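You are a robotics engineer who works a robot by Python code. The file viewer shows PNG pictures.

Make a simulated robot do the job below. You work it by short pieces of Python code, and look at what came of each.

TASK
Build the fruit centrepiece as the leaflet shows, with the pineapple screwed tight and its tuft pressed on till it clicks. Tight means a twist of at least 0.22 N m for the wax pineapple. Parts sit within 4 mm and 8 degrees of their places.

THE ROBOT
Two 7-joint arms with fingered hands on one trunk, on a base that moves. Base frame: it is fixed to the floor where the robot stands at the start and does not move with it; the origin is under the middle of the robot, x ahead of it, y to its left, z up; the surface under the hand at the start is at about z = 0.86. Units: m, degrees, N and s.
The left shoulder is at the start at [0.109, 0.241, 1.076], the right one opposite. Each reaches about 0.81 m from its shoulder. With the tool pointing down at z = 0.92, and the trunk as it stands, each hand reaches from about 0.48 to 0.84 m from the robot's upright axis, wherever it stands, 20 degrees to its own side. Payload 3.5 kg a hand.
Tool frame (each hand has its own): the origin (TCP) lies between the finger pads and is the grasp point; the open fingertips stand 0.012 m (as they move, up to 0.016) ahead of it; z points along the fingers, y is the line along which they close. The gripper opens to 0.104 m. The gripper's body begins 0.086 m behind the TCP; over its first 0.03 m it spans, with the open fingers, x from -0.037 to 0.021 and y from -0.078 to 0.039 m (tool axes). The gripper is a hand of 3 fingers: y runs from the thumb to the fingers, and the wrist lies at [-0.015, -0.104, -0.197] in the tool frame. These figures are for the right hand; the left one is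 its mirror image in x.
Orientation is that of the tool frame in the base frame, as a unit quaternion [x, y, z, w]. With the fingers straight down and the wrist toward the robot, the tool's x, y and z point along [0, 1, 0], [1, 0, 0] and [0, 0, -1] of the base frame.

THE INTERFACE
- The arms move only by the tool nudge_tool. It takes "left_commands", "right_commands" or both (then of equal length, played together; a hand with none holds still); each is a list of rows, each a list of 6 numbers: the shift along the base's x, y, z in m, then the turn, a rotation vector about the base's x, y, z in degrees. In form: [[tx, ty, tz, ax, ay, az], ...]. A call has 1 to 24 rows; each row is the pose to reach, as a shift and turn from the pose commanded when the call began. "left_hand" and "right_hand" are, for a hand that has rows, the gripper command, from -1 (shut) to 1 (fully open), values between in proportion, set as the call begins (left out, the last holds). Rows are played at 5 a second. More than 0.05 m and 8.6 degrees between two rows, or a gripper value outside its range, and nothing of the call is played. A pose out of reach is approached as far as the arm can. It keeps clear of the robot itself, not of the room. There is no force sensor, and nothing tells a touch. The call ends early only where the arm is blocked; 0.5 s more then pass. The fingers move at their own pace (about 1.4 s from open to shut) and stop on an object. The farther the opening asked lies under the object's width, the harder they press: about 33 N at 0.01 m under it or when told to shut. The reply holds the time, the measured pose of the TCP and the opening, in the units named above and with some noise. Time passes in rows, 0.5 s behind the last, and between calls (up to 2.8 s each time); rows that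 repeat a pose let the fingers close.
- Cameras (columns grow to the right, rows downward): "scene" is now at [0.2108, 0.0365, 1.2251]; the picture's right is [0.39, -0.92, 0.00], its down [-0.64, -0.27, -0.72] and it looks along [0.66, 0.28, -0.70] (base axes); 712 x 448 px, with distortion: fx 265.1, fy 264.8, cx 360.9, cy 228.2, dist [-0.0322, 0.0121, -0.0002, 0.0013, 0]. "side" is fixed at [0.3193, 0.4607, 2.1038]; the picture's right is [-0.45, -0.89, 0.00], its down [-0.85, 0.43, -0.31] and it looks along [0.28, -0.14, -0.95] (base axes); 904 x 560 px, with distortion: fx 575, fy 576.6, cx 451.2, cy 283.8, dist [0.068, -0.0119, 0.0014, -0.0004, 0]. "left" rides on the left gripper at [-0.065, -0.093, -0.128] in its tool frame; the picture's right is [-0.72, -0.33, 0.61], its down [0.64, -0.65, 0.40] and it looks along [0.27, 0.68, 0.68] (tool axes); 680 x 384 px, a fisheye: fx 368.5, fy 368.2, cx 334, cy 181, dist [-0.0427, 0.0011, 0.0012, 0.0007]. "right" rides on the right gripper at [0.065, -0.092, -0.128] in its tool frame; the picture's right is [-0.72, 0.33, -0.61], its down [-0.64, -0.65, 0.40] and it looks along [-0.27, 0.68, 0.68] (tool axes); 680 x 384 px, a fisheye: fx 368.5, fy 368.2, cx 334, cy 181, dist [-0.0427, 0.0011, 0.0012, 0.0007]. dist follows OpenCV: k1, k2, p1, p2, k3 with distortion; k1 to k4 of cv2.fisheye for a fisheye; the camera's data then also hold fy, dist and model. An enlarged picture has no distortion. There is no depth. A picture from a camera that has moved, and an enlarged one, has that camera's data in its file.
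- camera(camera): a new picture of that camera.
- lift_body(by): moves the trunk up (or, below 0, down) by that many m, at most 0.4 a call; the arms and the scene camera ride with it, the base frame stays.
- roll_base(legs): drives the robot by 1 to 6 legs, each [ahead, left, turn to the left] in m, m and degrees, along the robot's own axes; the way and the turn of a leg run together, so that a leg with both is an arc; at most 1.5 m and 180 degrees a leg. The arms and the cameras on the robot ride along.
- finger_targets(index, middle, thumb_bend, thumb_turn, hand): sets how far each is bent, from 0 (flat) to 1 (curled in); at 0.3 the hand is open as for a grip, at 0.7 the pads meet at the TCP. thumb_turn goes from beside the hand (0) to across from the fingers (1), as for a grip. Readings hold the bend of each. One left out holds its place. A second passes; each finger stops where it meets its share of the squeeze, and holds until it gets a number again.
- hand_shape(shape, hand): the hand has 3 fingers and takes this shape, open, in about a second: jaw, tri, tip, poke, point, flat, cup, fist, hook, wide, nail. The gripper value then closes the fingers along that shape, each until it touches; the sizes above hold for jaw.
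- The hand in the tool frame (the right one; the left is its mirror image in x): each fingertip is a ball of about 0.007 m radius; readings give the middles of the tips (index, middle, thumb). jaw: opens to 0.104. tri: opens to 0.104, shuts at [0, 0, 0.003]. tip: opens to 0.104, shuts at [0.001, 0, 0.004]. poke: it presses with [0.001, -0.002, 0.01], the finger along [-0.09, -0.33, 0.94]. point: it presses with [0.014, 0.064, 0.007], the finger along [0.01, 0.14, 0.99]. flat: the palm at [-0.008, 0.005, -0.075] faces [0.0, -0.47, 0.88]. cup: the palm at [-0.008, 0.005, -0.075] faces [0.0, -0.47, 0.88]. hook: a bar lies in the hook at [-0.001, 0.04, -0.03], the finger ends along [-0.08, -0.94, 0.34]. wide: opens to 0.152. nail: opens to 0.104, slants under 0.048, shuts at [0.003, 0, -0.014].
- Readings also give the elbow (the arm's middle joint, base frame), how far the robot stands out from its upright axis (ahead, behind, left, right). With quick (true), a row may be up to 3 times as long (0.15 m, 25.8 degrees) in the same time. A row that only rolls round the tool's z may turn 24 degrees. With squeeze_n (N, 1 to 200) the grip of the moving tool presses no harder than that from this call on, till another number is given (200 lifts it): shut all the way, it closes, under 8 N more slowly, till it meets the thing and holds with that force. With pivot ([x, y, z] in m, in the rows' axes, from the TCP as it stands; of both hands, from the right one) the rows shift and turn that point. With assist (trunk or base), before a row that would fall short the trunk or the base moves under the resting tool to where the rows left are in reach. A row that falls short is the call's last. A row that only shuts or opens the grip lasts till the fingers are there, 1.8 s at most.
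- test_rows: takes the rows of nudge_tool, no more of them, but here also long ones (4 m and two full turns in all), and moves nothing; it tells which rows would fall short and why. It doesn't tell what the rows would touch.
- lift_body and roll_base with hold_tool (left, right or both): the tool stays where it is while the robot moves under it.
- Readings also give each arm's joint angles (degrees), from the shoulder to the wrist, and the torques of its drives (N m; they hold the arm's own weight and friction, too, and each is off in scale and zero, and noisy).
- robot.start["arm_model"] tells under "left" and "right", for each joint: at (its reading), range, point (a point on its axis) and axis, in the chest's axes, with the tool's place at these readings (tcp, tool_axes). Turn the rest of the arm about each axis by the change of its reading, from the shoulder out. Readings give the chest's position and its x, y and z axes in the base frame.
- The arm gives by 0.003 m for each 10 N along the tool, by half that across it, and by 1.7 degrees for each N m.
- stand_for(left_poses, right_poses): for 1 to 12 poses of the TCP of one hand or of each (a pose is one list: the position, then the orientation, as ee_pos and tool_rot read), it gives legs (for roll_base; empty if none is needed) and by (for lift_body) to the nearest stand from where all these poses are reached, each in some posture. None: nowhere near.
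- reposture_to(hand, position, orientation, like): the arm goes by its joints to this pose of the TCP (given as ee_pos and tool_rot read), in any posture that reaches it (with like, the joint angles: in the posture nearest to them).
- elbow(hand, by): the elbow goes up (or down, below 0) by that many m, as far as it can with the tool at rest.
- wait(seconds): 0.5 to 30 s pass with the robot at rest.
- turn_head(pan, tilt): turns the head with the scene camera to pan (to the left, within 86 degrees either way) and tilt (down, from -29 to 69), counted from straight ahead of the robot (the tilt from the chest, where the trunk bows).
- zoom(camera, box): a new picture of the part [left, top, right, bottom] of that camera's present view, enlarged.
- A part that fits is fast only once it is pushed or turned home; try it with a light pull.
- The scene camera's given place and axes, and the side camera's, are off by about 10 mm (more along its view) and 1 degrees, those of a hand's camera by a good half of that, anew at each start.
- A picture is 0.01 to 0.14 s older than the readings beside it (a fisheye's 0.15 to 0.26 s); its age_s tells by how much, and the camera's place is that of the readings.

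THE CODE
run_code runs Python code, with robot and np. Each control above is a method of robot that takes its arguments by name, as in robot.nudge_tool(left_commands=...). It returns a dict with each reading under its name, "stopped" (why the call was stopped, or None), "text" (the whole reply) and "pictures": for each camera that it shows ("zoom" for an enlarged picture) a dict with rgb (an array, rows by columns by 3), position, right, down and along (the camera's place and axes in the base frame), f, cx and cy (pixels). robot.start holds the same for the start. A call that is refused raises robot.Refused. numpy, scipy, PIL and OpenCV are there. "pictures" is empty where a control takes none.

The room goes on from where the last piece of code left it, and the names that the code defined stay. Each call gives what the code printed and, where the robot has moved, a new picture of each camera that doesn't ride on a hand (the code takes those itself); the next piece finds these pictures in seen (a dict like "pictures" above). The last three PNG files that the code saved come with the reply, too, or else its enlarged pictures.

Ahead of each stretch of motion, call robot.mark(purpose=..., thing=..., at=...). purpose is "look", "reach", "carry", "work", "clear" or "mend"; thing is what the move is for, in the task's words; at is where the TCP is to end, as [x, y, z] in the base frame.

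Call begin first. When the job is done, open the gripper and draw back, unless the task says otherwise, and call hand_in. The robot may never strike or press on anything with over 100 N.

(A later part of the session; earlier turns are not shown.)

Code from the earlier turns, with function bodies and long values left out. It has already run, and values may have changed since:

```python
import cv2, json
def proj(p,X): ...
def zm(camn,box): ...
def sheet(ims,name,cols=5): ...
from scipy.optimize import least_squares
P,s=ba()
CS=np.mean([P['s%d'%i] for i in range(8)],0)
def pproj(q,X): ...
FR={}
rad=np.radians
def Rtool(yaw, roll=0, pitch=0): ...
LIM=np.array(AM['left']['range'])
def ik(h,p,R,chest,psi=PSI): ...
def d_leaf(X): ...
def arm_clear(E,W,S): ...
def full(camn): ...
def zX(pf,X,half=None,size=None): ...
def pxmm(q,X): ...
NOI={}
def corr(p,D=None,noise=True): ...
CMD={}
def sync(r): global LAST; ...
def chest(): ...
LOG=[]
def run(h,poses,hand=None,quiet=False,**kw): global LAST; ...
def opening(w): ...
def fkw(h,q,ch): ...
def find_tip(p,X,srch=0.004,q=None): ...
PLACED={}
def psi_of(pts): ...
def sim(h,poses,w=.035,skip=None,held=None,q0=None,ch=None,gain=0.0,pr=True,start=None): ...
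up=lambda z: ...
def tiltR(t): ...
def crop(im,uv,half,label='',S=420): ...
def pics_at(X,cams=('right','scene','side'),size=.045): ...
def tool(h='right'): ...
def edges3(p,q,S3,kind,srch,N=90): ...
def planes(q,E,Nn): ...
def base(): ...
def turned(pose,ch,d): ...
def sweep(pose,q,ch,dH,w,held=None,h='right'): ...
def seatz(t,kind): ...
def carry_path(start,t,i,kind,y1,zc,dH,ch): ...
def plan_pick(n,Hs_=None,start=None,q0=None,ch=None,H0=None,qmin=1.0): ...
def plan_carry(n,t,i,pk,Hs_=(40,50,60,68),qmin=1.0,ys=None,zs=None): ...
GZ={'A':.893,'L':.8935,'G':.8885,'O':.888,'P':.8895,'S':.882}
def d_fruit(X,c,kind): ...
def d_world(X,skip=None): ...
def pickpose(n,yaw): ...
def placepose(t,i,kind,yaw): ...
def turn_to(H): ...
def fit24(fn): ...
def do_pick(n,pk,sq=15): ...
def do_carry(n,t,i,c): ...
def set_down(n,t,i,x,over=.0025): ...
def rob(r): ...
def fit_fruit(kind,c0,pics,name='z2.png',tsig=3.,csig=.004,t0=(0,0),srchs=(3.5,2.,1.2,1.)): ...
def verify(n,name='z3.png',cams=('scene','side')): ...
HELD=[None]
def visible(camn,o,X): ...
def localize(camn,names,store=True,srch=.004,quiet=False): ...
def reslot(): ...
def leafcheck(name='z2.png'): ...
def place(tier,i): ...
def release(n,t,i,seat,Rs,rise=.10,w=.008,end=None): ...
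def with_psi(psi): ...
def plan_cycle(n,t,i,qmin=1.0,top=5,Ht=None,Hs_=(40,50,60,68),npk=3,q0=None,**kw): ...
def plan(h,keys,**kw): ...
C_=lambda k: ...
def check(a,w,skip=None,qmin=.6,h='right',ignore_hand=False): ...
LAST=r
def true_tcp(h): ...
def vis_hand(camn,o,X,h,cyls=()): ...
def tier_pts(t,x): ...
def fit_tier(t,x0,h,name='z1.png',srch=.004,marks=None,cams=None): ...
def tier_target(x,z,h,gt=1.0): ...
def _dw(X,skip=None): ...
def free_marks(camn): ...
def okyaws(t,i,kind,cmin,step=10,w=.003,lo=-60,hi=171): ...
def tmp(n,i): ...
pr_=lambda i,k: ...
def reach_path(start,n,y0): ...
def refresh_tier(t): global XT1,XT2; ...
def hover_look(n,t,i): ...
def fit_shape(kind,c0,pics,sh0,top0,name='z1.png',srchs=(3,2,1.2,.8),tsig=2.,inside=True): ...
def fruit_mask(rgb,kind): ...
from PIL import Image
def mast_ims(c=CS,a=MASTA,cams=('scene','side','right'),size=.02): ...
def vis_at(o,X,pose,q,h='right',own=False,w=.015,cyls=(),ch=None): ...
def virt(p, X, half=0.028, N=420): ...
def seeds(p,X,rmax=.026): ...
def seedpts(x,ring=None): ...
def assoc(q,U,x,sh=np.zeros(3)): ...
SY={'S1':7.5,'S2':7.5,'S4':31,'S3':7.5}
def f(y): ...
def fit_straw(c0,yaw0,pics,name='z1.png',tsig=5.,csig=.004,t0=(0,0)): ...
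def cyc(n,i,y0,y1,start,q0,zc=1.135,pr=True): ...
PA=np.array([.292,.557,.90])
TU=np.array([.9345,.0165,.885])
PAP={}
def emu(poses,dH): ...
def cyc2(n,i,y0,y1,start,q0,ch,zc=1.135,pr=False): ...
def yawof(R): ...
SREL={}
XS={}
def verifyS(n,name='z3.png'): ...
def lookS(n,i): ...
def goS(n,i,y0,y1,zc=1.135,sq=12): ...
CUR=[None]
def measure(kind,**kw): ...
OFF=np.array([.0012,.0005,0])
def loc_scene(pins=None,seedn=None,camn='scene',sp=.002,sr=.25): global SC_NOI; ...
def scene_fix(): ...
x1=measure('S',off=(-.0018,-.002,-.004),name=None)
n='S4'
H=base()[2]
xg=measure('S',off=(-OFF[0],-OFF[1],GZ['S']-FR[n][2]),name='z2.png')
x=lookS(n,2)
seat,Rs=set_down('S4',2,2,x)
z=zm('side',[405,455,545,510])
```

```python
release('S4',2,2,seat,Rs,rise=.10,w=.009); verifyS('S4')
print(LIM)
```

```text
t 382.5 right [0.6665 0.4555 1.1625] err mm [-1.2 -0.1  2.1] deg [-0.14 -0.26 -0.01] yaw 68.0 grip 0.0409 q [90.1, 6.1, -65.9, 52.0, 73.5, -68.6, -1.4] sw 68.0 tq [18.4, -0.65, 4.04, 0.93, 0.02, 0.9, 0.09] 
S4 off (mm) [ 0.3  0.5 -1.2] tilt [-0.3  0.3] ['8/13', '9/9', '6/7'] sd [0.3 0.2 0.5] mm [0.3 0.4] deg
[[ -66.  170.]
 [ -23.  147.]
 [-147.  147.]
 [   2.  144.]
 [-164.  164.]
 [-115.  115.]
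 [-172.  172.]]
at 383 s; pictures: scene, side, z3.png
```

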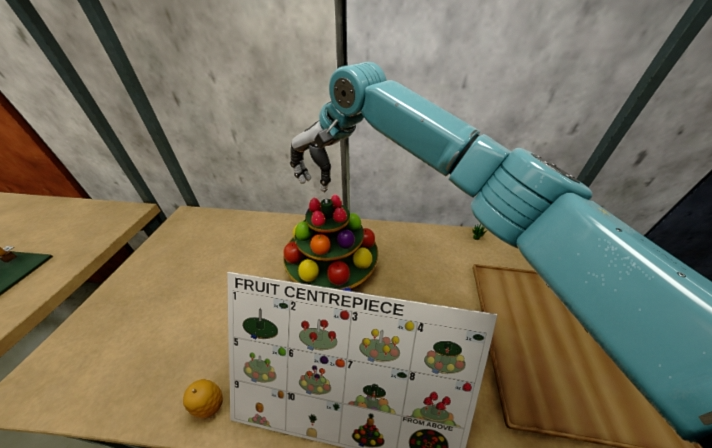

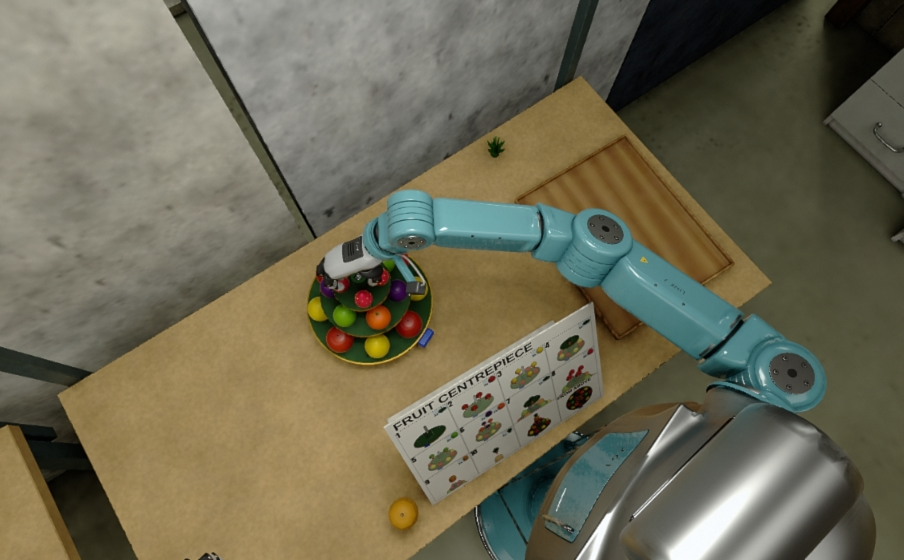

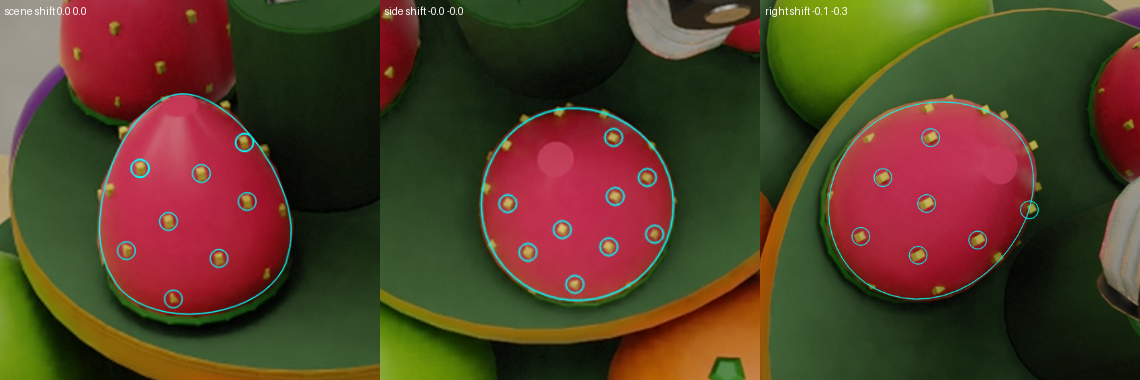

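```python
loc_scene(['pp'])
q=np.array(LAST['right_joint angles']); st=CMD['right']; ch=chest(); H0=base()[2]
def qat(p,R,ch,psi):
    o=ik('right',p,R,ch,rad(np.array([float(psi)])))
    return None if o is None else (o[0][0],o[1][0],o[2],o[3])
def mg(q): return np.minimum(q-LIM[:,0],LIM[:,1]-q).min()
for dz in (0,.06):
  for H in (45,52,60,68):
    c_=turned(st,ch,H-H0)[1]; c_=(c_[0]+up(dz),c_[1]); s=''
    for psi in (85,100,115):
        best=None
        for y in range(20,81,10):
            o=qat(np.r_[P['pp'][:2],.912],Rtool(y),c_,psi)
            if o is None: continue
            m=min(mg(o[0])/12,arm_clear(o[1],o[2],o[3])/.03)
            if best is None or m>best[0]: best=(m,y,mg(o[0]),arm_clear(o[1],o[2],o[3]))
        ok=[y for y in range(-80,200,5) if (o:=qat(np.r_[CS[:2],1.14],Rtool(y),c_,psi)) is not None and mg(o[0])>6 and np.linalg.norm(o[2]-o[3])<.568]
        s+=' | psi %d pick y%d mg %.0f arm %.0f screw %s..%s'%(psi,best[1],best[2],best[3]*1000,ok[0] if ok else None,ok[-1] if ok else None)
    S_=c_[0]+c_[1]@[.02,-.2405,0]; d=np.linalg.norm(S_[:2]-TU[:2])
    print(dz,H,s,'| tuft L %.3f'%np.hypot(d-.105,S_[2]-.872-.197))
print([(l[3]['chest position'][2],round(np.degrees(np.arcsin(-l[3]['chest axes'][0][2])),1)) for l in LOG[::12] if 'chest position' in l[3]])
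```

```text
scene shift [ 0.  -0.5  0.4] [-0.05 -0.   -0.04] ['pp'] [0.04, 0.15, 0.58, 0.29, 0.09]
0 45  | psi 85 pick y20 mg 6 arm 15 screw -25..120 | psi 100 pick y40 mg 10 arm 32 screw -45..120 | psi 115 pick y70 mg 15 arm 37 screw -50..120 | tuft L 0.584
0 52  | psi 85 pick y20 mg 14 arm 1 screw -15..135 | psi 100 pick y30 mg 14 arm 33 screw -35..135 | psi 115 pick y60 mg 19 arm 42 screw -55..135 | tuft L 0.571
0 60  | psi 85 pick y20 mg 10 arm -9 screw -10..150 | psi 100 pick y20 mg 18 arm 32 screw -30..150 | psi 115 pick y40 mg 20 arm 57 screw -55..150 | tuft L 0.563
0 68  | psi 85 pick y20 mg 7 arm -10 screw -10..165 | psi 100 pick y20 mg 15 arm 26 screw -30..175 | psi 115 pick y30 mg 23 arm 60 screw -60..175 | tuft L 0.560
0.06 45  | psi 85 pick y40 mg 11 arm 32 screw -40..120 | psi 100 pick y60 mg 15 arm 42 screw -50..120 | psi 115 pick y80 mg 15 arm 42 screw -50..120 | tuft L 0.610
0.06 52  | psi 85 pick y30 mg 15 arm 29 screw -25..135 | psi 100 pick y50 mg 18 arm 42 screw -50..135 | psi 115 pick y70 mg 18 arm 47 screw -65..135 | tuft L 0.598
0.06 60  | psi 85 pick y20 mg 17 arm 27 screw -20..155 | psi 100 pick y30 mg 20 arm 49 screw -45..155 | psi 115 pick y50 mg 18 arm 61 screw -70..155 | tuft L 0.590
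0.06 68  | psi 85 pick y20 mg 14 arm 21 screw -15..175 | psi 100 pick y20 mg 21 arm 50 screw -40..175 | psi 115 pick y30 mg 18 arm 76 screw -75..175 | tuft L 0.587
[(1.3023, np.float64(3.7)), (1.3011, np.float64(3.7)), (1.3013, np.float64(3.7)), (1.2999, np.float64(3.7)), (1.2996, np.float64(3.7)), (1.2976, np.float64(3.8)), (1.2994, np.float64(3.7)), (1.2983, np.float64(3.7)), (1.2956, np.float64(3.8)), (1.2989, np.float64(3.7)), (1.2971, np.float64(3.8))]
at 383 s; pictures: 1695_zoom.png, 1696_zoom.png, 1697_zoom.png
```

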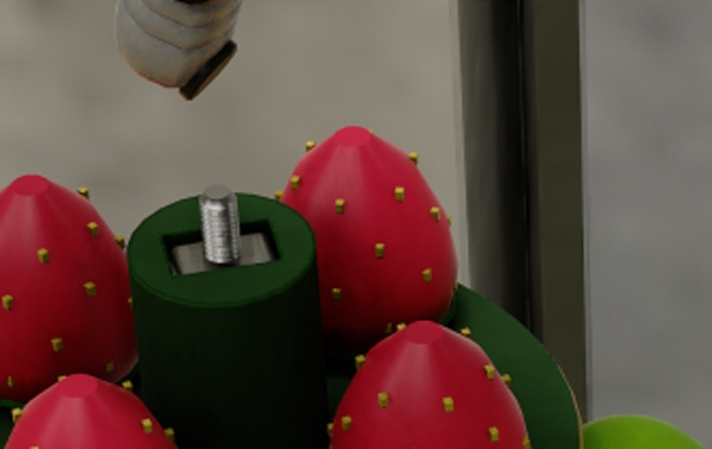

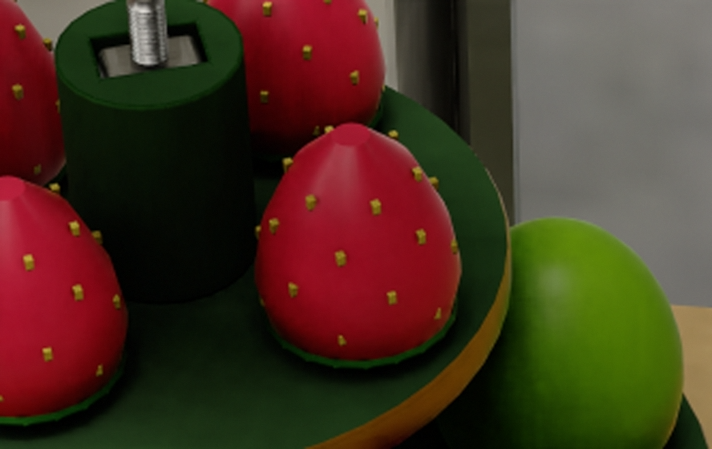

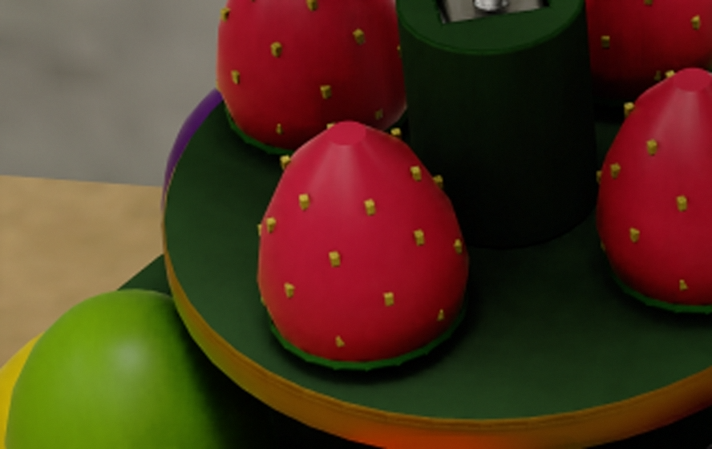

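```python
PAP['scene2']=zX(full('scene'),PA,size=.07)
ims=[]
for k in ('scene','scene2','side'):
    im,pj,el=virt(PAP[k],np.r_[P['pp'][:2],.90],half=.05,N=480); print(k,el); ims.append((255*(im/255.)**.6).astype(np.uint8))
Image.fromarray(np.hstack(ims)).save('z1.png')
z=zm('scene',[245,395,275,432]); Image.fromarray(z['rgb']).save('z2.png')
```

```text
scene 62.36793453448435
scene2 60.078588745434445
side 85.08896371428659
at 383 s; pictures: z1.png, z2.png
```

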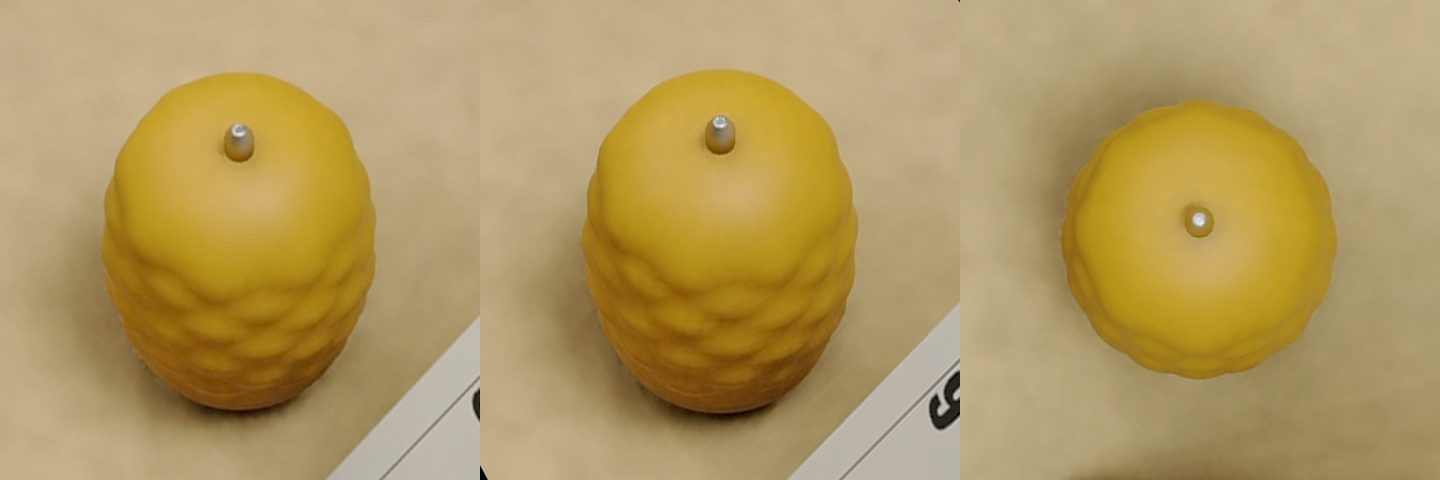

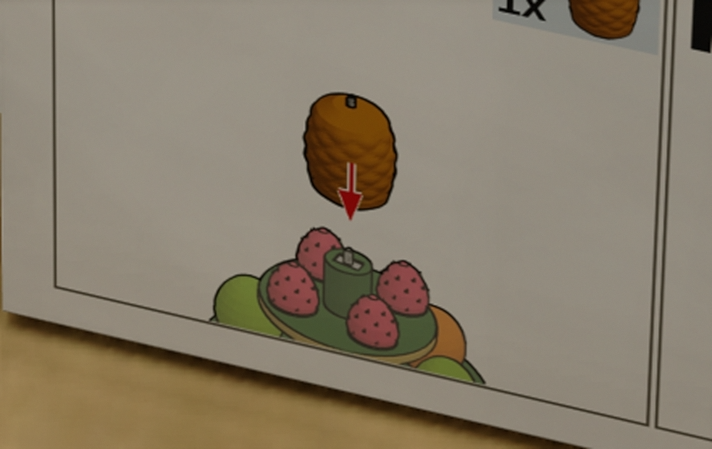

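```python
_fruit_mask0=fruit_mask
def fruit_mask(rgb,kind):
    if kind=='N':
        r,g,b=[rgb[...,i].astype(float)+1 for i in range(3)]; return (b<.33*r)&(g>.40*r)&(g<.82*r)&(r>22)
    return _fruit_mask0(rgb,kind)
NZ=np.array([0,.003,.010,.022,.038,.054,.064,.070,.074]); NR0=np.array([.017,.020,.0238,.027,.0285,.0272,.0245,.020,.012]); NTIP=.087
from scipy.interpolate import PchipInterpolator
ZF=np.linspace(0,NZ[-1],75)
def nprof(r): return np.r_[PchipInterpolator(NZ,r)(ZF),.004],np.r_[ZF,.0755]
def nsurf(r):
    rr,zz=nprof(r); a=np.linspace(0,2*np.pi,72,endpoint=False); return np.stack([np.outer(rr,np.cos(a)),np.outer(rr,np.sin(a)),np.outer(zz,np.ones(72))],-1).reshape(-1,3)
def nsup(r,sphi):
    rr,zz=nprof(r); return (np.outer(np.sqrt(1-sphi**2),rr)+np.outer(sphi,zz)).max(1)
NR=NR0.copy(); NSETS=[]
def fit_pine(x0,pics,name='z1.png',tsig=3.,csig=.004,zsig=None,shape=False,srchs=(4,2.5,1.8,1.5),keep=False,own='right'):
    # x = bottom centre, tilt
    global NR
    qs=[corr(p) for p in pics]; sg=[.0002 if p['cam']=='side' else .0003 if (p['cam'],p['stop']) in NOI else .001 for p in pics]; x0=np.array(x0,float); n_=len(pics)
    x=np.r_[x0,np.zeros(2*n_),NR]; cen=lambda x,i:x[:3]+x[5+2*i]*qs[i]['right']+x[6+2*i]*qs[i]['down']
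    def sil(c,ax,r,n,d,sc): return .35*rob((d-n@c-nsup(r,n@ax))/sc)
    for it,sm in enumerate(srchs):
        data=[];tips=[]; sc_=[.0012,.0007,.0005,.0005][it]; T=tiltR(x[3:5])
        for i,(p,q) in enumerate(zip(pics,qs)):
            km=pxmm(q,x[:3]+up(.04)); E,Nn=edges3(p,q,nsurf(x[-9:])@T.T+cen(x,i),'N',max(3,int(sm*km))); data.append((E,km)+(planes(q,E,Nn) if len(E) else (None,None)))
            Xt=cen(x,i)+T@up(NTIP); u=None
            if p.get('tip',True):
                try: u=find_tip(p,Xt,.004 if it<2 else .0015)
                except Exception: u=None
            tips.append(u)
        def f(x):
            ax=tiltR(x[3:5])[:,2]; r=[]; rr=x[-9:]
            for i,(q,(E,km,n,d),tp) in enumerate(zip(qs,data,tips)):
                c=cen(x,i); r+=[x[5+2*i:7+2*i]/sg[i]]
                if len(E): r.append(sil(c,ax,rr,n,d,sc_))
                if tp is not None: Xt=c+ax*NTIP; r+=[1.3*rob((pproj(q,Xt[None])[0]-tp)/pxmm(q,Xt)/1000/(sc_*.4))]
            if shape:
                for c,ax_,n,d in NSETS: r.append(sil(c,ax_,rr,n,d,.0005))
                r+=[(rr-NR0)/.002,np.diff(rr-NR0)/.001]
            else: r.append((rr-NR)/.00002)
            return np.r_[np.concatenate(r),(x[3:5]-x0[3:5])/rad(tsig),(x[:3]-x0[:3])/[csig,csig,zsig or csig]]
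        s=least_squares(f,x,x_scale=[.001]*3+[.03]*2+[.001]*(2*n_+9),max_nfev=25); x=s.x
    if shape: NR=x[-9:].copy()
    ims=[]; T=tiltR(x[3:5])
    for i,(p,q,(E,km,n,d),tp) in enumerate(zip(pics,qs,data,tips)):
        if keep and len(E): NSETS.append((cen(x,i),T[:,2],n,d))
        im=(255*(p['rgb']/255.)**.7).astype(np.uint8); cv2.polylines(im,[cv2.convexHull(np.round(pproj(q,nsurf(NR)@T.T+cen(x,i))*16).astype(np.int32))],True,(0,255,255),1,cv2.LINE_AA,4)
        for e in E: cv2.circle(im,tuple(np.round(e*16).astype(int)),20,(255,255,255),-1,cv2.LINE_AA,4)
        if tp is not None: cv2.circle(im,tuple(np.round(tp*16).astype(int)),20,(255,0,0),-1,cv2.LINE_AA,4)
        cv2.circle(im,tuple(np.round(proj(q,cen(x,i)+T@up(NTIP))*16).astype(int)),90,(0,255,255),1,cv2.LINE_AA,4)
        ims.append(crop(im,proj(q,x[:3]+up(.04)),km*58,p['cam']+' shift %.1f %.1f'%tuple(x[5+2*i:7+2*i]*1000),460))
    if name: sheet(ims,name,len(ims))
    cov=np.sqrt(np.diag(np.linalg.inv(s.jac.T@s.jac)))
    print('pine bottom',x[:3].round(4),'tilt',np.degrees(x[3:5]).round(2),[len(d[0]) for d in data],[int(t is not None) for t in tips],'sd',(cov[:3]*1000).round(1),np.degrees(cov[3:5]).round(1))
    return x[:5]
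xp=fit_pine(np.r_[P['pp'][:2],.859,0,0],[PAP[k] for k in ('scene','scene2','side')],tsig=.1,zsig=.0003,shape=True,keep=True); print(NR*1000)
```

```text
pine bottom [0.2917 0.5573 0.859 ] tilt [-0.   -0.01] [88, 88, 90] [1, 1, 1] sd [0.2 0.2 0.3] [0.1 0.1]
[17.491  20.6712 24.4403 27.0176 28.6845 27.5412 25.7964 21.1823 12.9164]
at 383 s; pictures: z1.png
```

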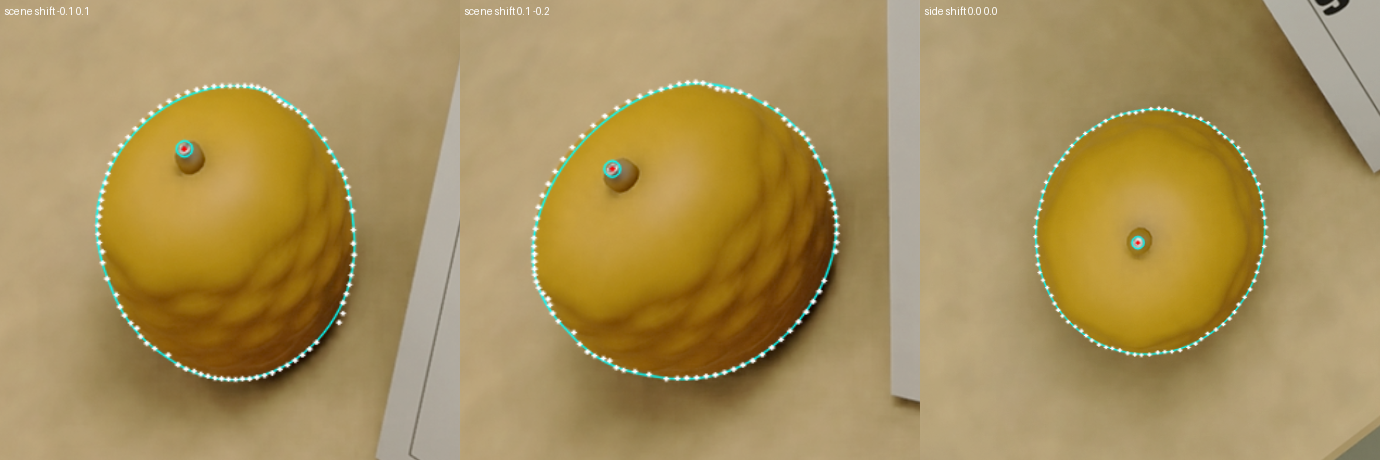

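```python
GZN=.050; OFFN=np.array([.002,.002,0])
def pine_reach(st,y):
    R=Rtool(y); p=np.r_[xp[:2],.859+GZN]+R@OFFN
    return plan('right',[(np.r_[p[:2],1.09],R),(p,R)],start=st,blend=.10,slow_end=.006)
def pine_carry(st,y1,zc=1.215):
    R=Rtool(y1); p=np.r_[CS[:2],1.0955+.008+GZN]+R@OFFN; y0=yawof(st[1])
    return plan('right',[(np.r_[st[0][:2]+[0,.02],1.06],Rtool(y0+12)),(np.r_[.40,.575,zc],Rtool(y0+.5*(y1-y0))),(np.r_[p[:2],zc-.015],R),(p,R)],start=st,blend=[.07,.09,.035],slow_end=.006)
def pine_clear(a):
    L=nsurf(NR)[::37]-up(GZN); return min(min(d_leaf(p+L).min(),1) for p,R in a),min(d_world(p+L).min() for p,R in a[3:])
q=np.array(LAST['right_joint angles']); st=CMD['right']; ch=chest(); H0=base()[2]
for H in (56,62):
  print('H',H,'sweep',round(sweep(st,q,ch,H-H0,.025),1)); s_,c_=turned(st,ch,H-H0)
  for psi in (95,105):
    o=qat(*s_,c_,psi); print(' psi',psi,'elbow dz %.3f'%(o[1][2]-fkw('right',q,c_)[2][3][2]),o[0].round(0))
    for y in (40,55):
        a=pine_reach(s_,y); print('  y',y,end=' '); r1=sim('right',a,.04,q0=o[0],ch=c_)
        b=pine_carry(a[-1],135); print('      ',end=' '); r2=sim('right',b,.029,q0=r1['q'],ch=c_); 
        c=[(np.r_[CS[:2],1.138]+Rtool(yy)@OFFN,Rtool(yy)) for yy in np.arange(135,-31,-15)]; print('      ',end=' '); sim('right',c,.029,q0=r2['q'],ch=c_)
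print(pine_clear(b))
```

```text
H 56 sweep 3.5
 psi 95 elbow dz 0.045 [101.   8. -92.  52.  98. -56.  -1.]
  y 40 n 16 hand 0.032 leaf 0.041 arm 0.065 margin 14(j2) err 0.000 dq 21 psi 97..116 end 116 L 0.439 [  92.   -9. -126.   94.   53.  -78.  134.]
       n 21 hand 0.045 leaf 0.043 arm 0.070 margin 15(j2) err 0.000 dq 20 psi 89..119 end 91 L 0.550 [102.  49. -95.  50. 129. -86. -77.]
       n 12 hand 0.040 leaf 0.177 arm 0.125 margin 15(j6) err 0.000 dq 26 psi 92..110 end 110 L 0.485 [ 114.   38. -116.   79.   77. -100.  122.]
  y 55 n 15 hand 0.032 leaf 0.031 arm 0.047 margin 20(j2) err 0.000 dq 22 psi 96..115 end 114 L 0.421 [  91.   -3. -126.   99.   43.  -72.  124.]
       n 21 hand 0.045 leaf 0.035 arm 0.054 margin 20(j2) err 0.000 dq 19 psi 90..118 end 92 L 0.550 [103.  49. -96.  50. 130. -86. -78.]
       n 12 hand 0.040 leaf 0.177 arm 0.125 margin 16(j6) err 0.000 dq 26 psi 93..112 end 112 L 0.485 [ 115.   37. -118.   79.   78.  -99.  122.]
 psi 105 elbow dz 0.062 [ 105.    8. -102.   52.  107.  -52.   -2.]
  y 40 n 16 hand 0.032 leaf 0.041 arm 0.104 margin 4(j2) err 0.000 dq 22 psi 108..137 end 137 L 0.439 [ 103.  -19. -138.   94.   64.  -64.  143.]
       n 21 hand 0.045 leaf 0.043 arm 0.110 margin 5(j2) err 0.000 dq 22 psi 97..139 end 99 L 0.550 [ 107.   48. -106.   50.  137.  -84.  -80.]
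       n 12 hand 0.040 leaf 0.177 arm 0.130 margin 9(j3) err 0.000 dq 28 psi 100..127 end 127 L 0.485 [ 124.   31. -136.   79.   90.  -89.  123.]
  y 55 n 15 hand 0.032 leaf 0.031 arm 0.084 margin 10(j3) err 0.000 dq 24 psi 107..134 end 133 L 0.421 [ 102.  -13. -137.   99.   51.  -61.  135.]
       n 21 hand 0.045 leaf 0.035 arm 0.088 margin 11(j3) err 0.000 dq 21 psi 98..138 end 100 L 0.550 [ 107.   48. -107.   50.  138.  -83.  -80.]
       n 12 hand 0.040 leaf 0.177 arm 0.131 margin 7(j3) err 0.000 dq 28 psi 101..130 end 130 L 0.485 [ 125.   31. -138.   79.   92.  -87.  123.]
H 62 sweep 3.5
 psi 95 elbow dz 0.045 [101.   8. -92.  52.  98. -56.  -1.]
  y 40 n 17 hand 0.032 leaf 0.041 arm 0.060 margin 20(j2) err 0.000 dq 20 psi 97..115 end 115 L 0.421 [  92.   -3. -126.   99.   52.  -80.  139.]
       n 21 hand 0.045 leaf 0.043 arm 0.066 margin 21(j2) err 0.000 dq 20 psi 90..118 end 93 L 0.530 [ 107.   61. -102.   60.  131.  -83.  -75.]
       n 12 hand 0.040 leaf 0.177 arm 0.126 margin 11(j6) err 0.000 dq 25 psi 93..106 end 106 L 0.461 [ 115.   49. -115.   87.   74. -104.  124.]
  y 55 n 15 hand 0.032 leaf 0.031 arm 0.043 margin 21(j3) err 0.000 dq 22 psi 97..114 end 114 L 0.402 [  91.    3. -126.  104.   42.  -75.  128.]
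       n 21 hand 0.045 leaf 0.035 arm 0.050 margin 22(j3) err 0.000 dq 19 psi 90..117 end 94 L 0.530 [ 108.   61. -103.   60.  132.  -83.  -75.]
       n 12 hand 0.040 leaf 0.177 arm 0.127 margin 12(j6) err 0.000 dq 25 psi 94..107 end 107 L 0.461 [ 116.   48. -117.   87.   75. -103.  124.]
 psi 105 elbow dz 0.062 [ 105.    8. -102.   52.  107.  -52.   -2.]
  y 40 n 17 hand 0.032 leaf 0.041 arm 0.101 margin 8(j3) err 0.000 dq 21 psi 108..136 end 135 L 0.421 [ 103.  -13. -139.   99.   62.  -67.  148.]
       n 21 hand 0.045 leaf 0.043 arm 0.107 margin 9(j3) err 0.000 dq 22 psi 98..138 end 102 L 0.530 [ 115.   60. -116.   60.  139.  -80.  -78.]
       n 12 hand 0.040 leaf 0.177 arm 0.133 margin 8(j3) err 0.000 dq 27 psi 100..122 end 122 L 0.461 [ 127.   43. -136.   87.   86.  -93.  126.]
  y 55 n 15 hand 0.032 leaf 0.031 arm 0.081 margin 9(j3) err 0.000 dq 24 psi 107..133 end 132 L 0.402 [ 102.   -7. -138.  104.   49.  -64.  140.]
       n 21 hand 0.045 leaf 0.035 arm 0.086 margin 10(j3) err 0.000 dq 22 psi 99..137 end 102 L 0.530 [ 116.   59. -117.   60.  140.  -80.  -79.]
       n 12 hand 0.040 leaf 0.177 arm 0.134 margin 5(j3) err 0.000 dq 27 psi 101..123 end 123 L 0.461 [ 128.   42. -138.   87.   87.  -92.  126.]
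(np.float64(0.025886211049579583), np.float64(0.014142670562107355))
at 383 s; pictures: none, as the robot has not moved
```

```python
robot.mark(purpose='reach',thing='pineapple',at=[float(xp[0]),float(xp[1]),.859+GZN])
turn_to(60.5)
cm=CMD['right']; e0=LAST['right_elbow']; r=robot.elbow(hand='right',by=.047); print(r['text'][:300]); sync(r); print(e0,r['right_elbow'],r['right_joint angles'],psi_of(fkw('right',r['right_joint angles'],chest())[2]),CMD['right'][0],cm[0])
a=pine_reach(CMD['right'],40); r1=sim('right',a,.04); b=pine_carry(a[-1],135); sim('right',b,.029,q0=r1['q'])
loc_scene(['pp'])
```

```text
turned to [0.0952, 0.1979, 60.0] t 384.7  
t: 385.8
left_ee_pos: [-0.0532, 0.7805, 1.2679]
left_tool_rot: [0.285, 0.959, 0.001, 0.001]
left_grip_width: 0.065
left_shape: jaw
left_bend: [0.45, 0.45, 0.46, 0.99]
left_fingertips: [[-0.0065, 0.04, 0.0039], [0.0114, 0.0395, 0.0041], [-0.0001, -0.0405, 0.0028]]
left_joint angles: [109.7, 82.6, -74
[0.4796, 0.3769, 1.2924] [0.4865, 0.3702, 1.3299] [99.7, 8.3, -89.0, 52.0, 94.3, -57.6, -0.2] -90.80021453843113 [0.4044 0.7439 1.1607] [0.405  0.7442 1.1612]
n 17 hand 0.032 leaf 0.041 arm 0.049 margin 21(j2) err 0.000 dq 19 psi 94..110 end 109 L 0.425 [  88.   -2. -122.   98.   49.  -83.  134.]
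n 21 hand 0.045 leaf 0.043 arm 0.056 margin 22(j2) err 0.000 dq 19 psi 87..112 end 90 L 0.537 [103.  58. -95.  57. 128. -85. -75.]
scene shift [-0.7 -0.6  0.6] [-0.05 -0.07 -0.01] ['pp'] [0.05, 0.86, 0.19, 0.33, 0.14]
at 386 s; pictures: scene, side, 1708_zoom.png, 1709_zoom.png, 1710_zoom.png
```

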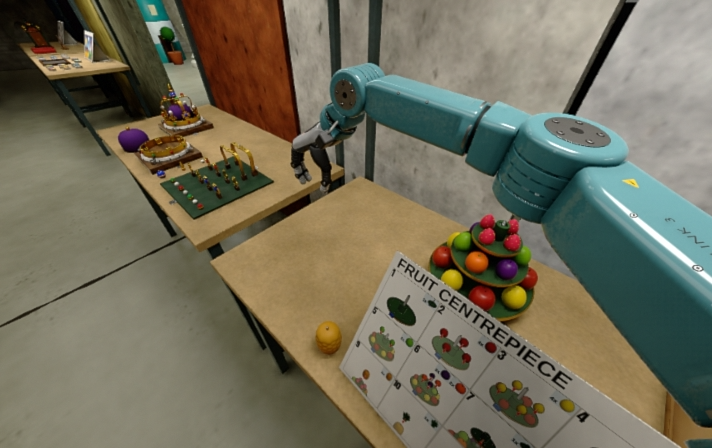

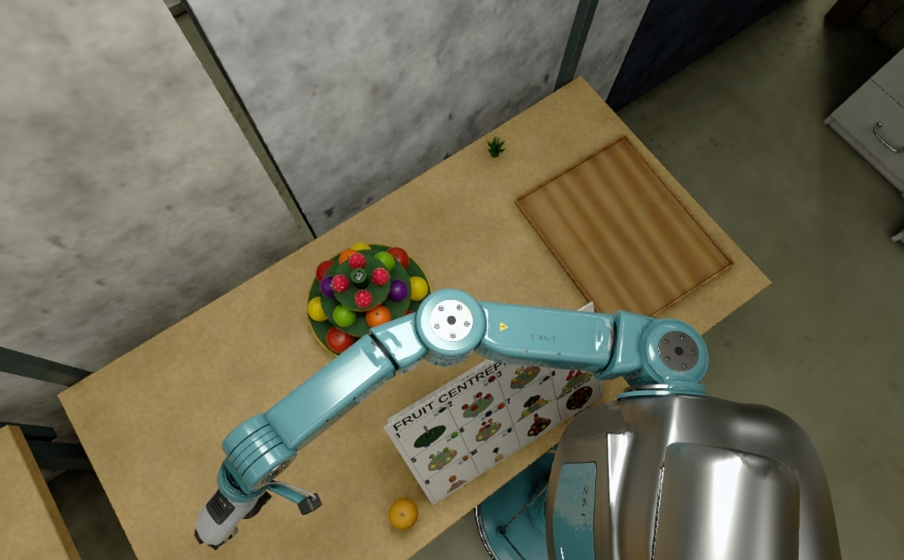

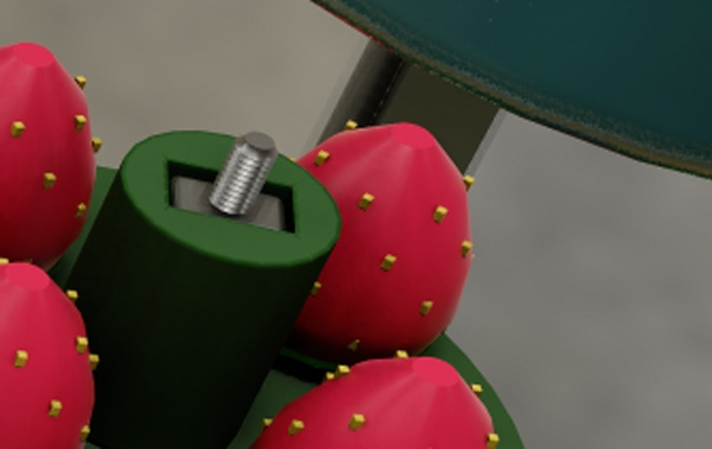

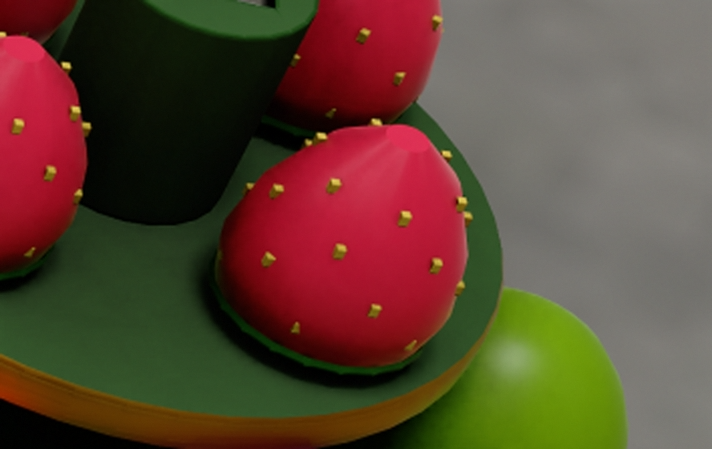

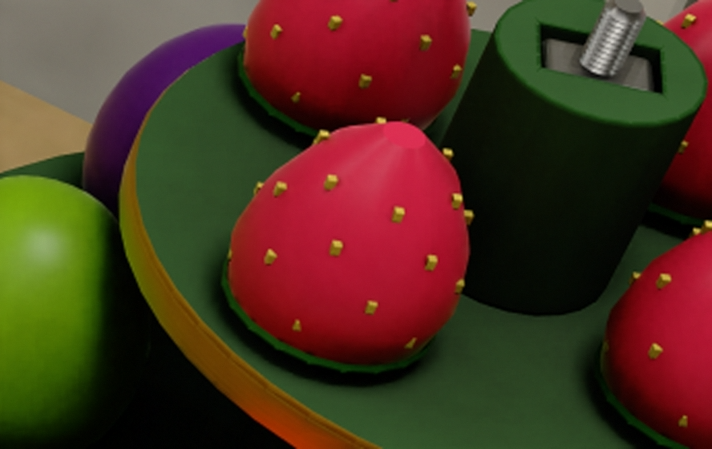

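```python
def strawcheck(cams=('scene','side')):
    for m in ('S1','S2','S3','S4'):
        x_,ne,sd=fit_straw(XS[m][:3],np.degrees(XS[m][5]),pics_at(XS[m][:3],cams,size=.034),None,csig=.002); d=x_-XS[m]; XS[m]=x_
        print(m,'moved',(d[:3]*1000).round(1),'r %.1f az %.1f z %.4f'%(np.hypot(*(x_[:2]-CS[:2]))*1000,np.degrees(np.arctan2(*(x_[:2]-CS[:2])[::-1])),x_[2]),'tilt',np.degrees(x_[3:5]).round(1),ne)
strawcheck(); loc_scene(['pp']); strawcheck()
ims=mast_ims(cams=('scene','side')); sheet(ims,'z2.png',2)
REF_SIDE=zm('side',[295,235,445,375]); REF_TAB=zm('side',[350,290,500,380])
a=pine_reach(CMD['right'],40); check(a,.04)
run('right',a+[a[-1]],hand=opening(.078))
ims=[]
pcs=pics_at(xp[:3]+up(.04),size=.07)
x_=fit_pine(xp,pcs,tsig=.1,zsig=.0003,csig=.0003,shape=True,keep=True); print(NR*1000, 'tcp in hub frame',(Rtool(40).T@(np.array(LAST['right_ee_pos'])-xp[:3])*1000).round(1))
```

```text
S1 moved [ 0.3 -0.1 -0. ] r 38.8 az 73.4 z 1.0639 tilt [-0.1  0.3] ['8/12', '10/10']
S2 moved [-0.1 -0.5 -0.2] r 39.2 az -13.1 z 1.0637 tilt [-0.2  0.3] ['5/8', '7/7']
S3 moved [-0.4  0.  -0. ] r 37.6 az -104.6 z 1.0640 tilt [0.  0.2] ['8/11', '9/9']
S4 moved [0.1 0.  0. ] r 37.5 az 164.0 z 1.0639 tilt [0.1 0.1] ['8/14', '9/9']
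scene shift [-0.8  0.   0.6] [ 0.01 -0.06  0.01] ['pp'] [0.01, 0.86, 0.08, 0.04, 0.06]
S1 moved [ 0.2 -0.  -0.1] r 38.8 az 73.2 z 1.0638 tilt [-0.   0.1] ['8/12', '10/10']
S2 moved [ 0.  -0.  -0.1] r 39.2 az -13.2 z 1.0636 tilt [-0.1  0.3] ['5/8', '7/7']
S3 moved [ 0.1 -0.  -0.1] r 37.6 az -104.4 z 1.0638 tilt [0.  0.1] ['8/11', '9/9']
S4 moved [ 0.1 -0.  -0.1] r 37.4 az 164.0 z 1.0638 tilt [0.1 0.1] ['8/14', '9/10']
n 17 hand 0.032 leaf 0.041 arm 0.049 margin 21(j2) err 0.000 dq 19 psi 94..110 end 109 L 0.425 [  88.   -2. -122.   98.   49.  -83.  134.]
t 389.5 right [0.2931 0.5615 0.9094] err mm [1.1 1.4 0.4] deg [-0.15 -0.06  0.1 ] yaw 40.1 grip 0.0786 q [83.0, 1.1, -116.6, 97.8, 44.2, -88.0, 129.8] sw 104.0 tq [13.44, -0.76, 3.99, 0.01, -0.63, -0.01, 0.13] 
pine bottom [0.2917 0.5573 0.859 ] tilt [-0.03 -0.01] [50, 0, 17] [1, 0, 0] sd [0.3 0.3 0.3] [0.1 0.1]
[17.5641 20.7859 24.4728 26.9947 28.6813 27.5421 25.7997 21.6832 13.3074] tcp in hub frame [  2.3   3.8 -50.4]
at 390 s; pictures: scene, side, z2.png, z1.png
```

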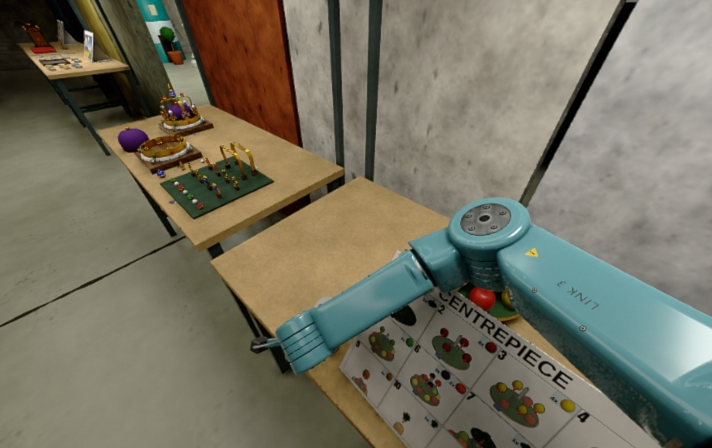

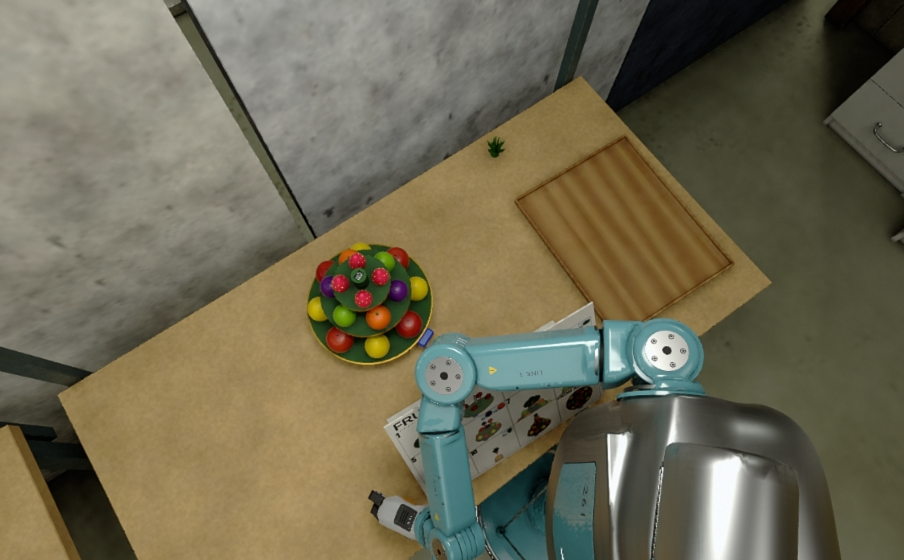

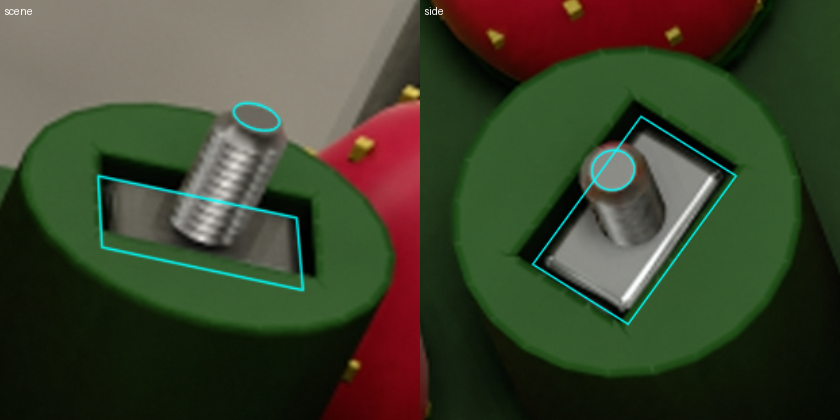

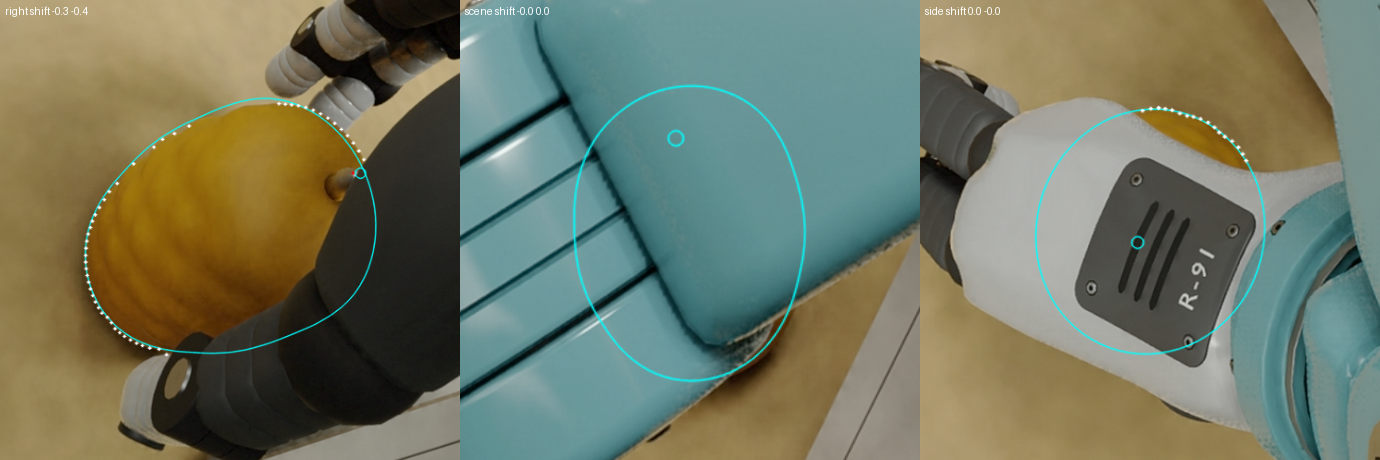

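```python
def npics(X):
    pcs=pics_at(X,size=.07)
    for p in pcs:
        if p['cam']=='right': p['tip']=False
    return pcs
run('right',[CMD['right']],hand=-1,squeeze_n=20,quiet=True); print('grip',LAST['right_grip_width'],LAST['right_fingertips'])
assert .042<LAST['right_grip_width']<.062
xg=fit_pine(xp,npics(xp[:3]+up(.04)),name='z2.png',zsig=.001,tsig=2); assert np.degrees(np.abs(xg[3:]).max())<5
pt,Rt=tool(); print('in tool',Rt.T@(xg[:3]-pt))
robot.mark(purpose='carry',thing='pineapple',at=[float(CS[0]),float(CS[1]),1.0955+GZN])
b=pine_carry(CMD['right'],135); check(b,.029); print(pine_clear(b))
run('right',b+[b[-1]])
loc_scene([])
x=fit_pine(np.r_[CS[:2],1.1035,0,0],npics(np.r_[CS[:2],1.1435]),shape=True); print('bottom-stud',((x[:3]-np.r_[CS[:2],1.0955])*1000).round(1),NR*1000)
```

```text
grip 0.0442 [[0.006, 0.027, 0.0037], [-0.0109, 0.0276, 0.0039], [-0.0006, -0.0321, 0.0031]]
pine bottom [0.291  0.5555 0.859 ] tilt [-1.04 -1.53] [49, 1, 17] [0, 0, 1] sd [1.  0.8 0.9] [0.5 0.6]
in tool [-0.003  -0.0051  0.0506]
n 21 hand 0.045 leaf 0.043 arm 0.035 margin 24(j6) err 0.000 dq 18 psi 82..104 end 85 L 0.535 [ 98.  58. -87.  58. 124. -87. -73.]
(np.float64(0.02579182163501079), np.float64(0.014203048619627894))
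t 396.0 right [0.7012 0.4448 1.1542] err mm [0.3 0.4 0.7] deg [-0.02 -0.26 -0.23] yaw 134.8 grip 0.0419 q [96.2, 57.8, -82.7, 58.1, 121.4, -87.9, -72.5] sw 81.0 tq [14.28, -0.52, 5.01, 0.04, 0.47, 0.4, 0.1] 
scene shift [-0.8 -0.1  0.2] [ 0.   -0.07  0.04] [] [0.93, 0.05, 0.06, 0.09]
pine bottom [0.7031 0.4439 1.106 ] tilt [-0.17  0.45] [54, 75, 45] [0, 1, 0] sd [0.6 0.6 0.7] [0.9 1.1]
bottom-stud [-0.6 -0.5 10.5] [17.0448 20.4944 24.5681 26.9498 28.6592 27.4799 25.5396 22.4934 13.9976]
at 396 s; pictures: scene, side, z2.png, z1.png
```

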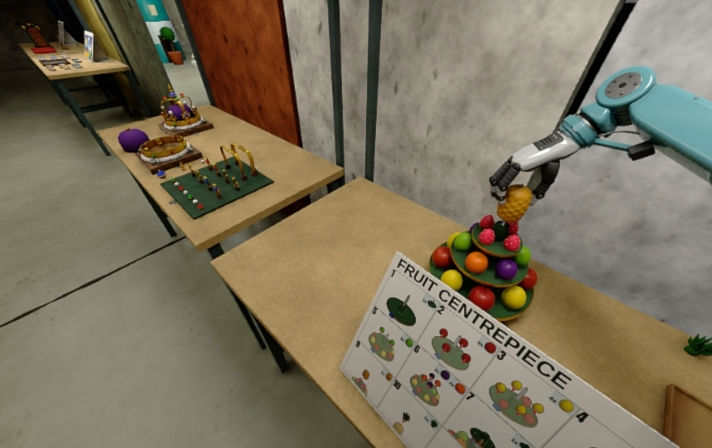

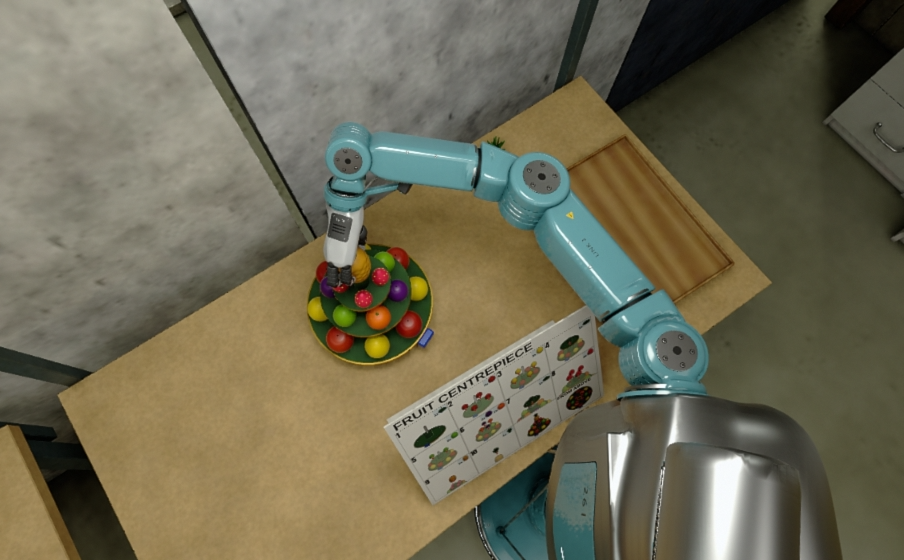

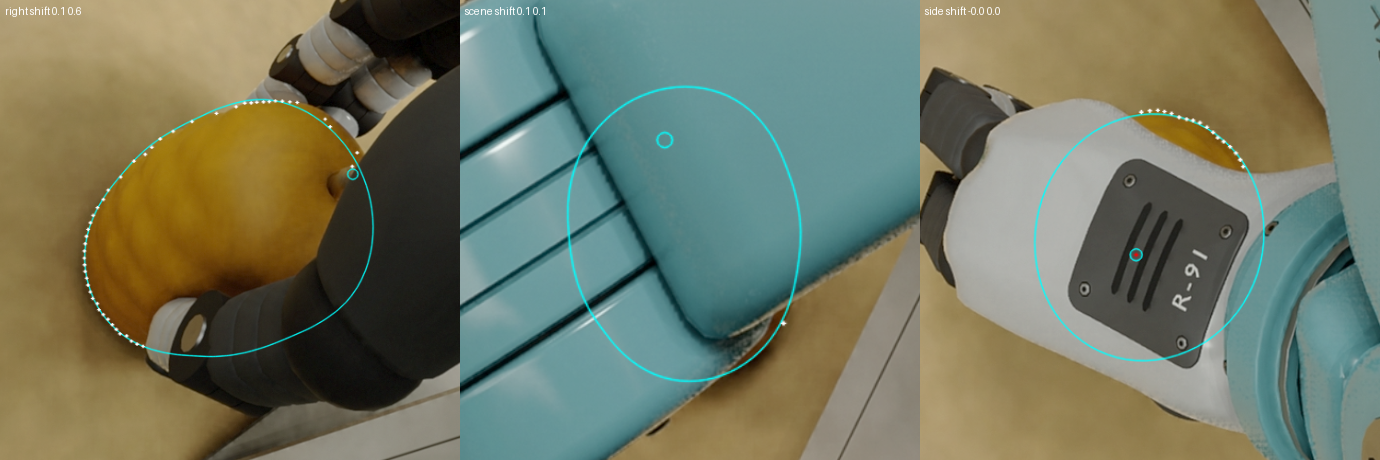

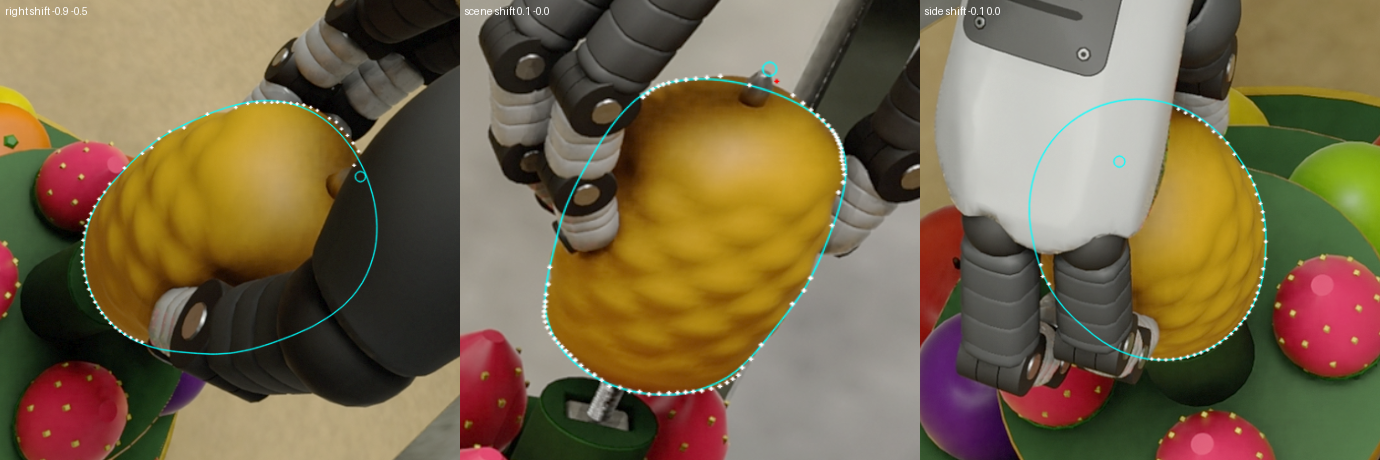

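```python
loc_scene([],seedn=['S3','S4','S2'],camn='right',sp=.0015,sr=.15)
pf=full('scene'); Xt=x[:3]+tiltR(x[3:])@up(NTIP); zt=zX(pf,Xt,size=.02); zs_=zX(pf,np.r_[CS[:2],1.095],size=.025)
im,pj,el=virt(zt,Xt,half=.012,N=480); im=(255*(im/255.)**.7).astype(np.uint8)
for dz in (0,-.005,-.011):
    cv2.circle(im,tuple(np.round(pj(x[:3]+tiltR(x[3:])@up(NTIP+dz))[0]).astype(int)),3,(0,255,255),-1)
im2,pj,el=virt(zs_,np.r_[CS[:2],1.095],half=.024,N=480); im2=(255*(im2/255.)**.7).astype(np.uint8)
cv2.polylines(im2,[cv2.convexHull(np.round(pj(nsurf(NR)@tiltR(x[3:]).T+x[:3])*16).astype(np.int32))],True,(0,255,255),1,cv2.LINE_AA,4)
for z in (1.0825,1.0955): cv2.circle(im2,tuple(np.round(pj(np.r_[CS[:2],z])[0]).astype(int)),3,(0,255,255),-1)
Image.fromarray(np.hstack([im,im2])).save('z1.png')
```

```text
right shift [ 1.7  1.  -1.7] [-0.03  0.02 -0.1 ] [] [0.09, 0.1, 0.14]
at 396 s; pictures: z1.png
```

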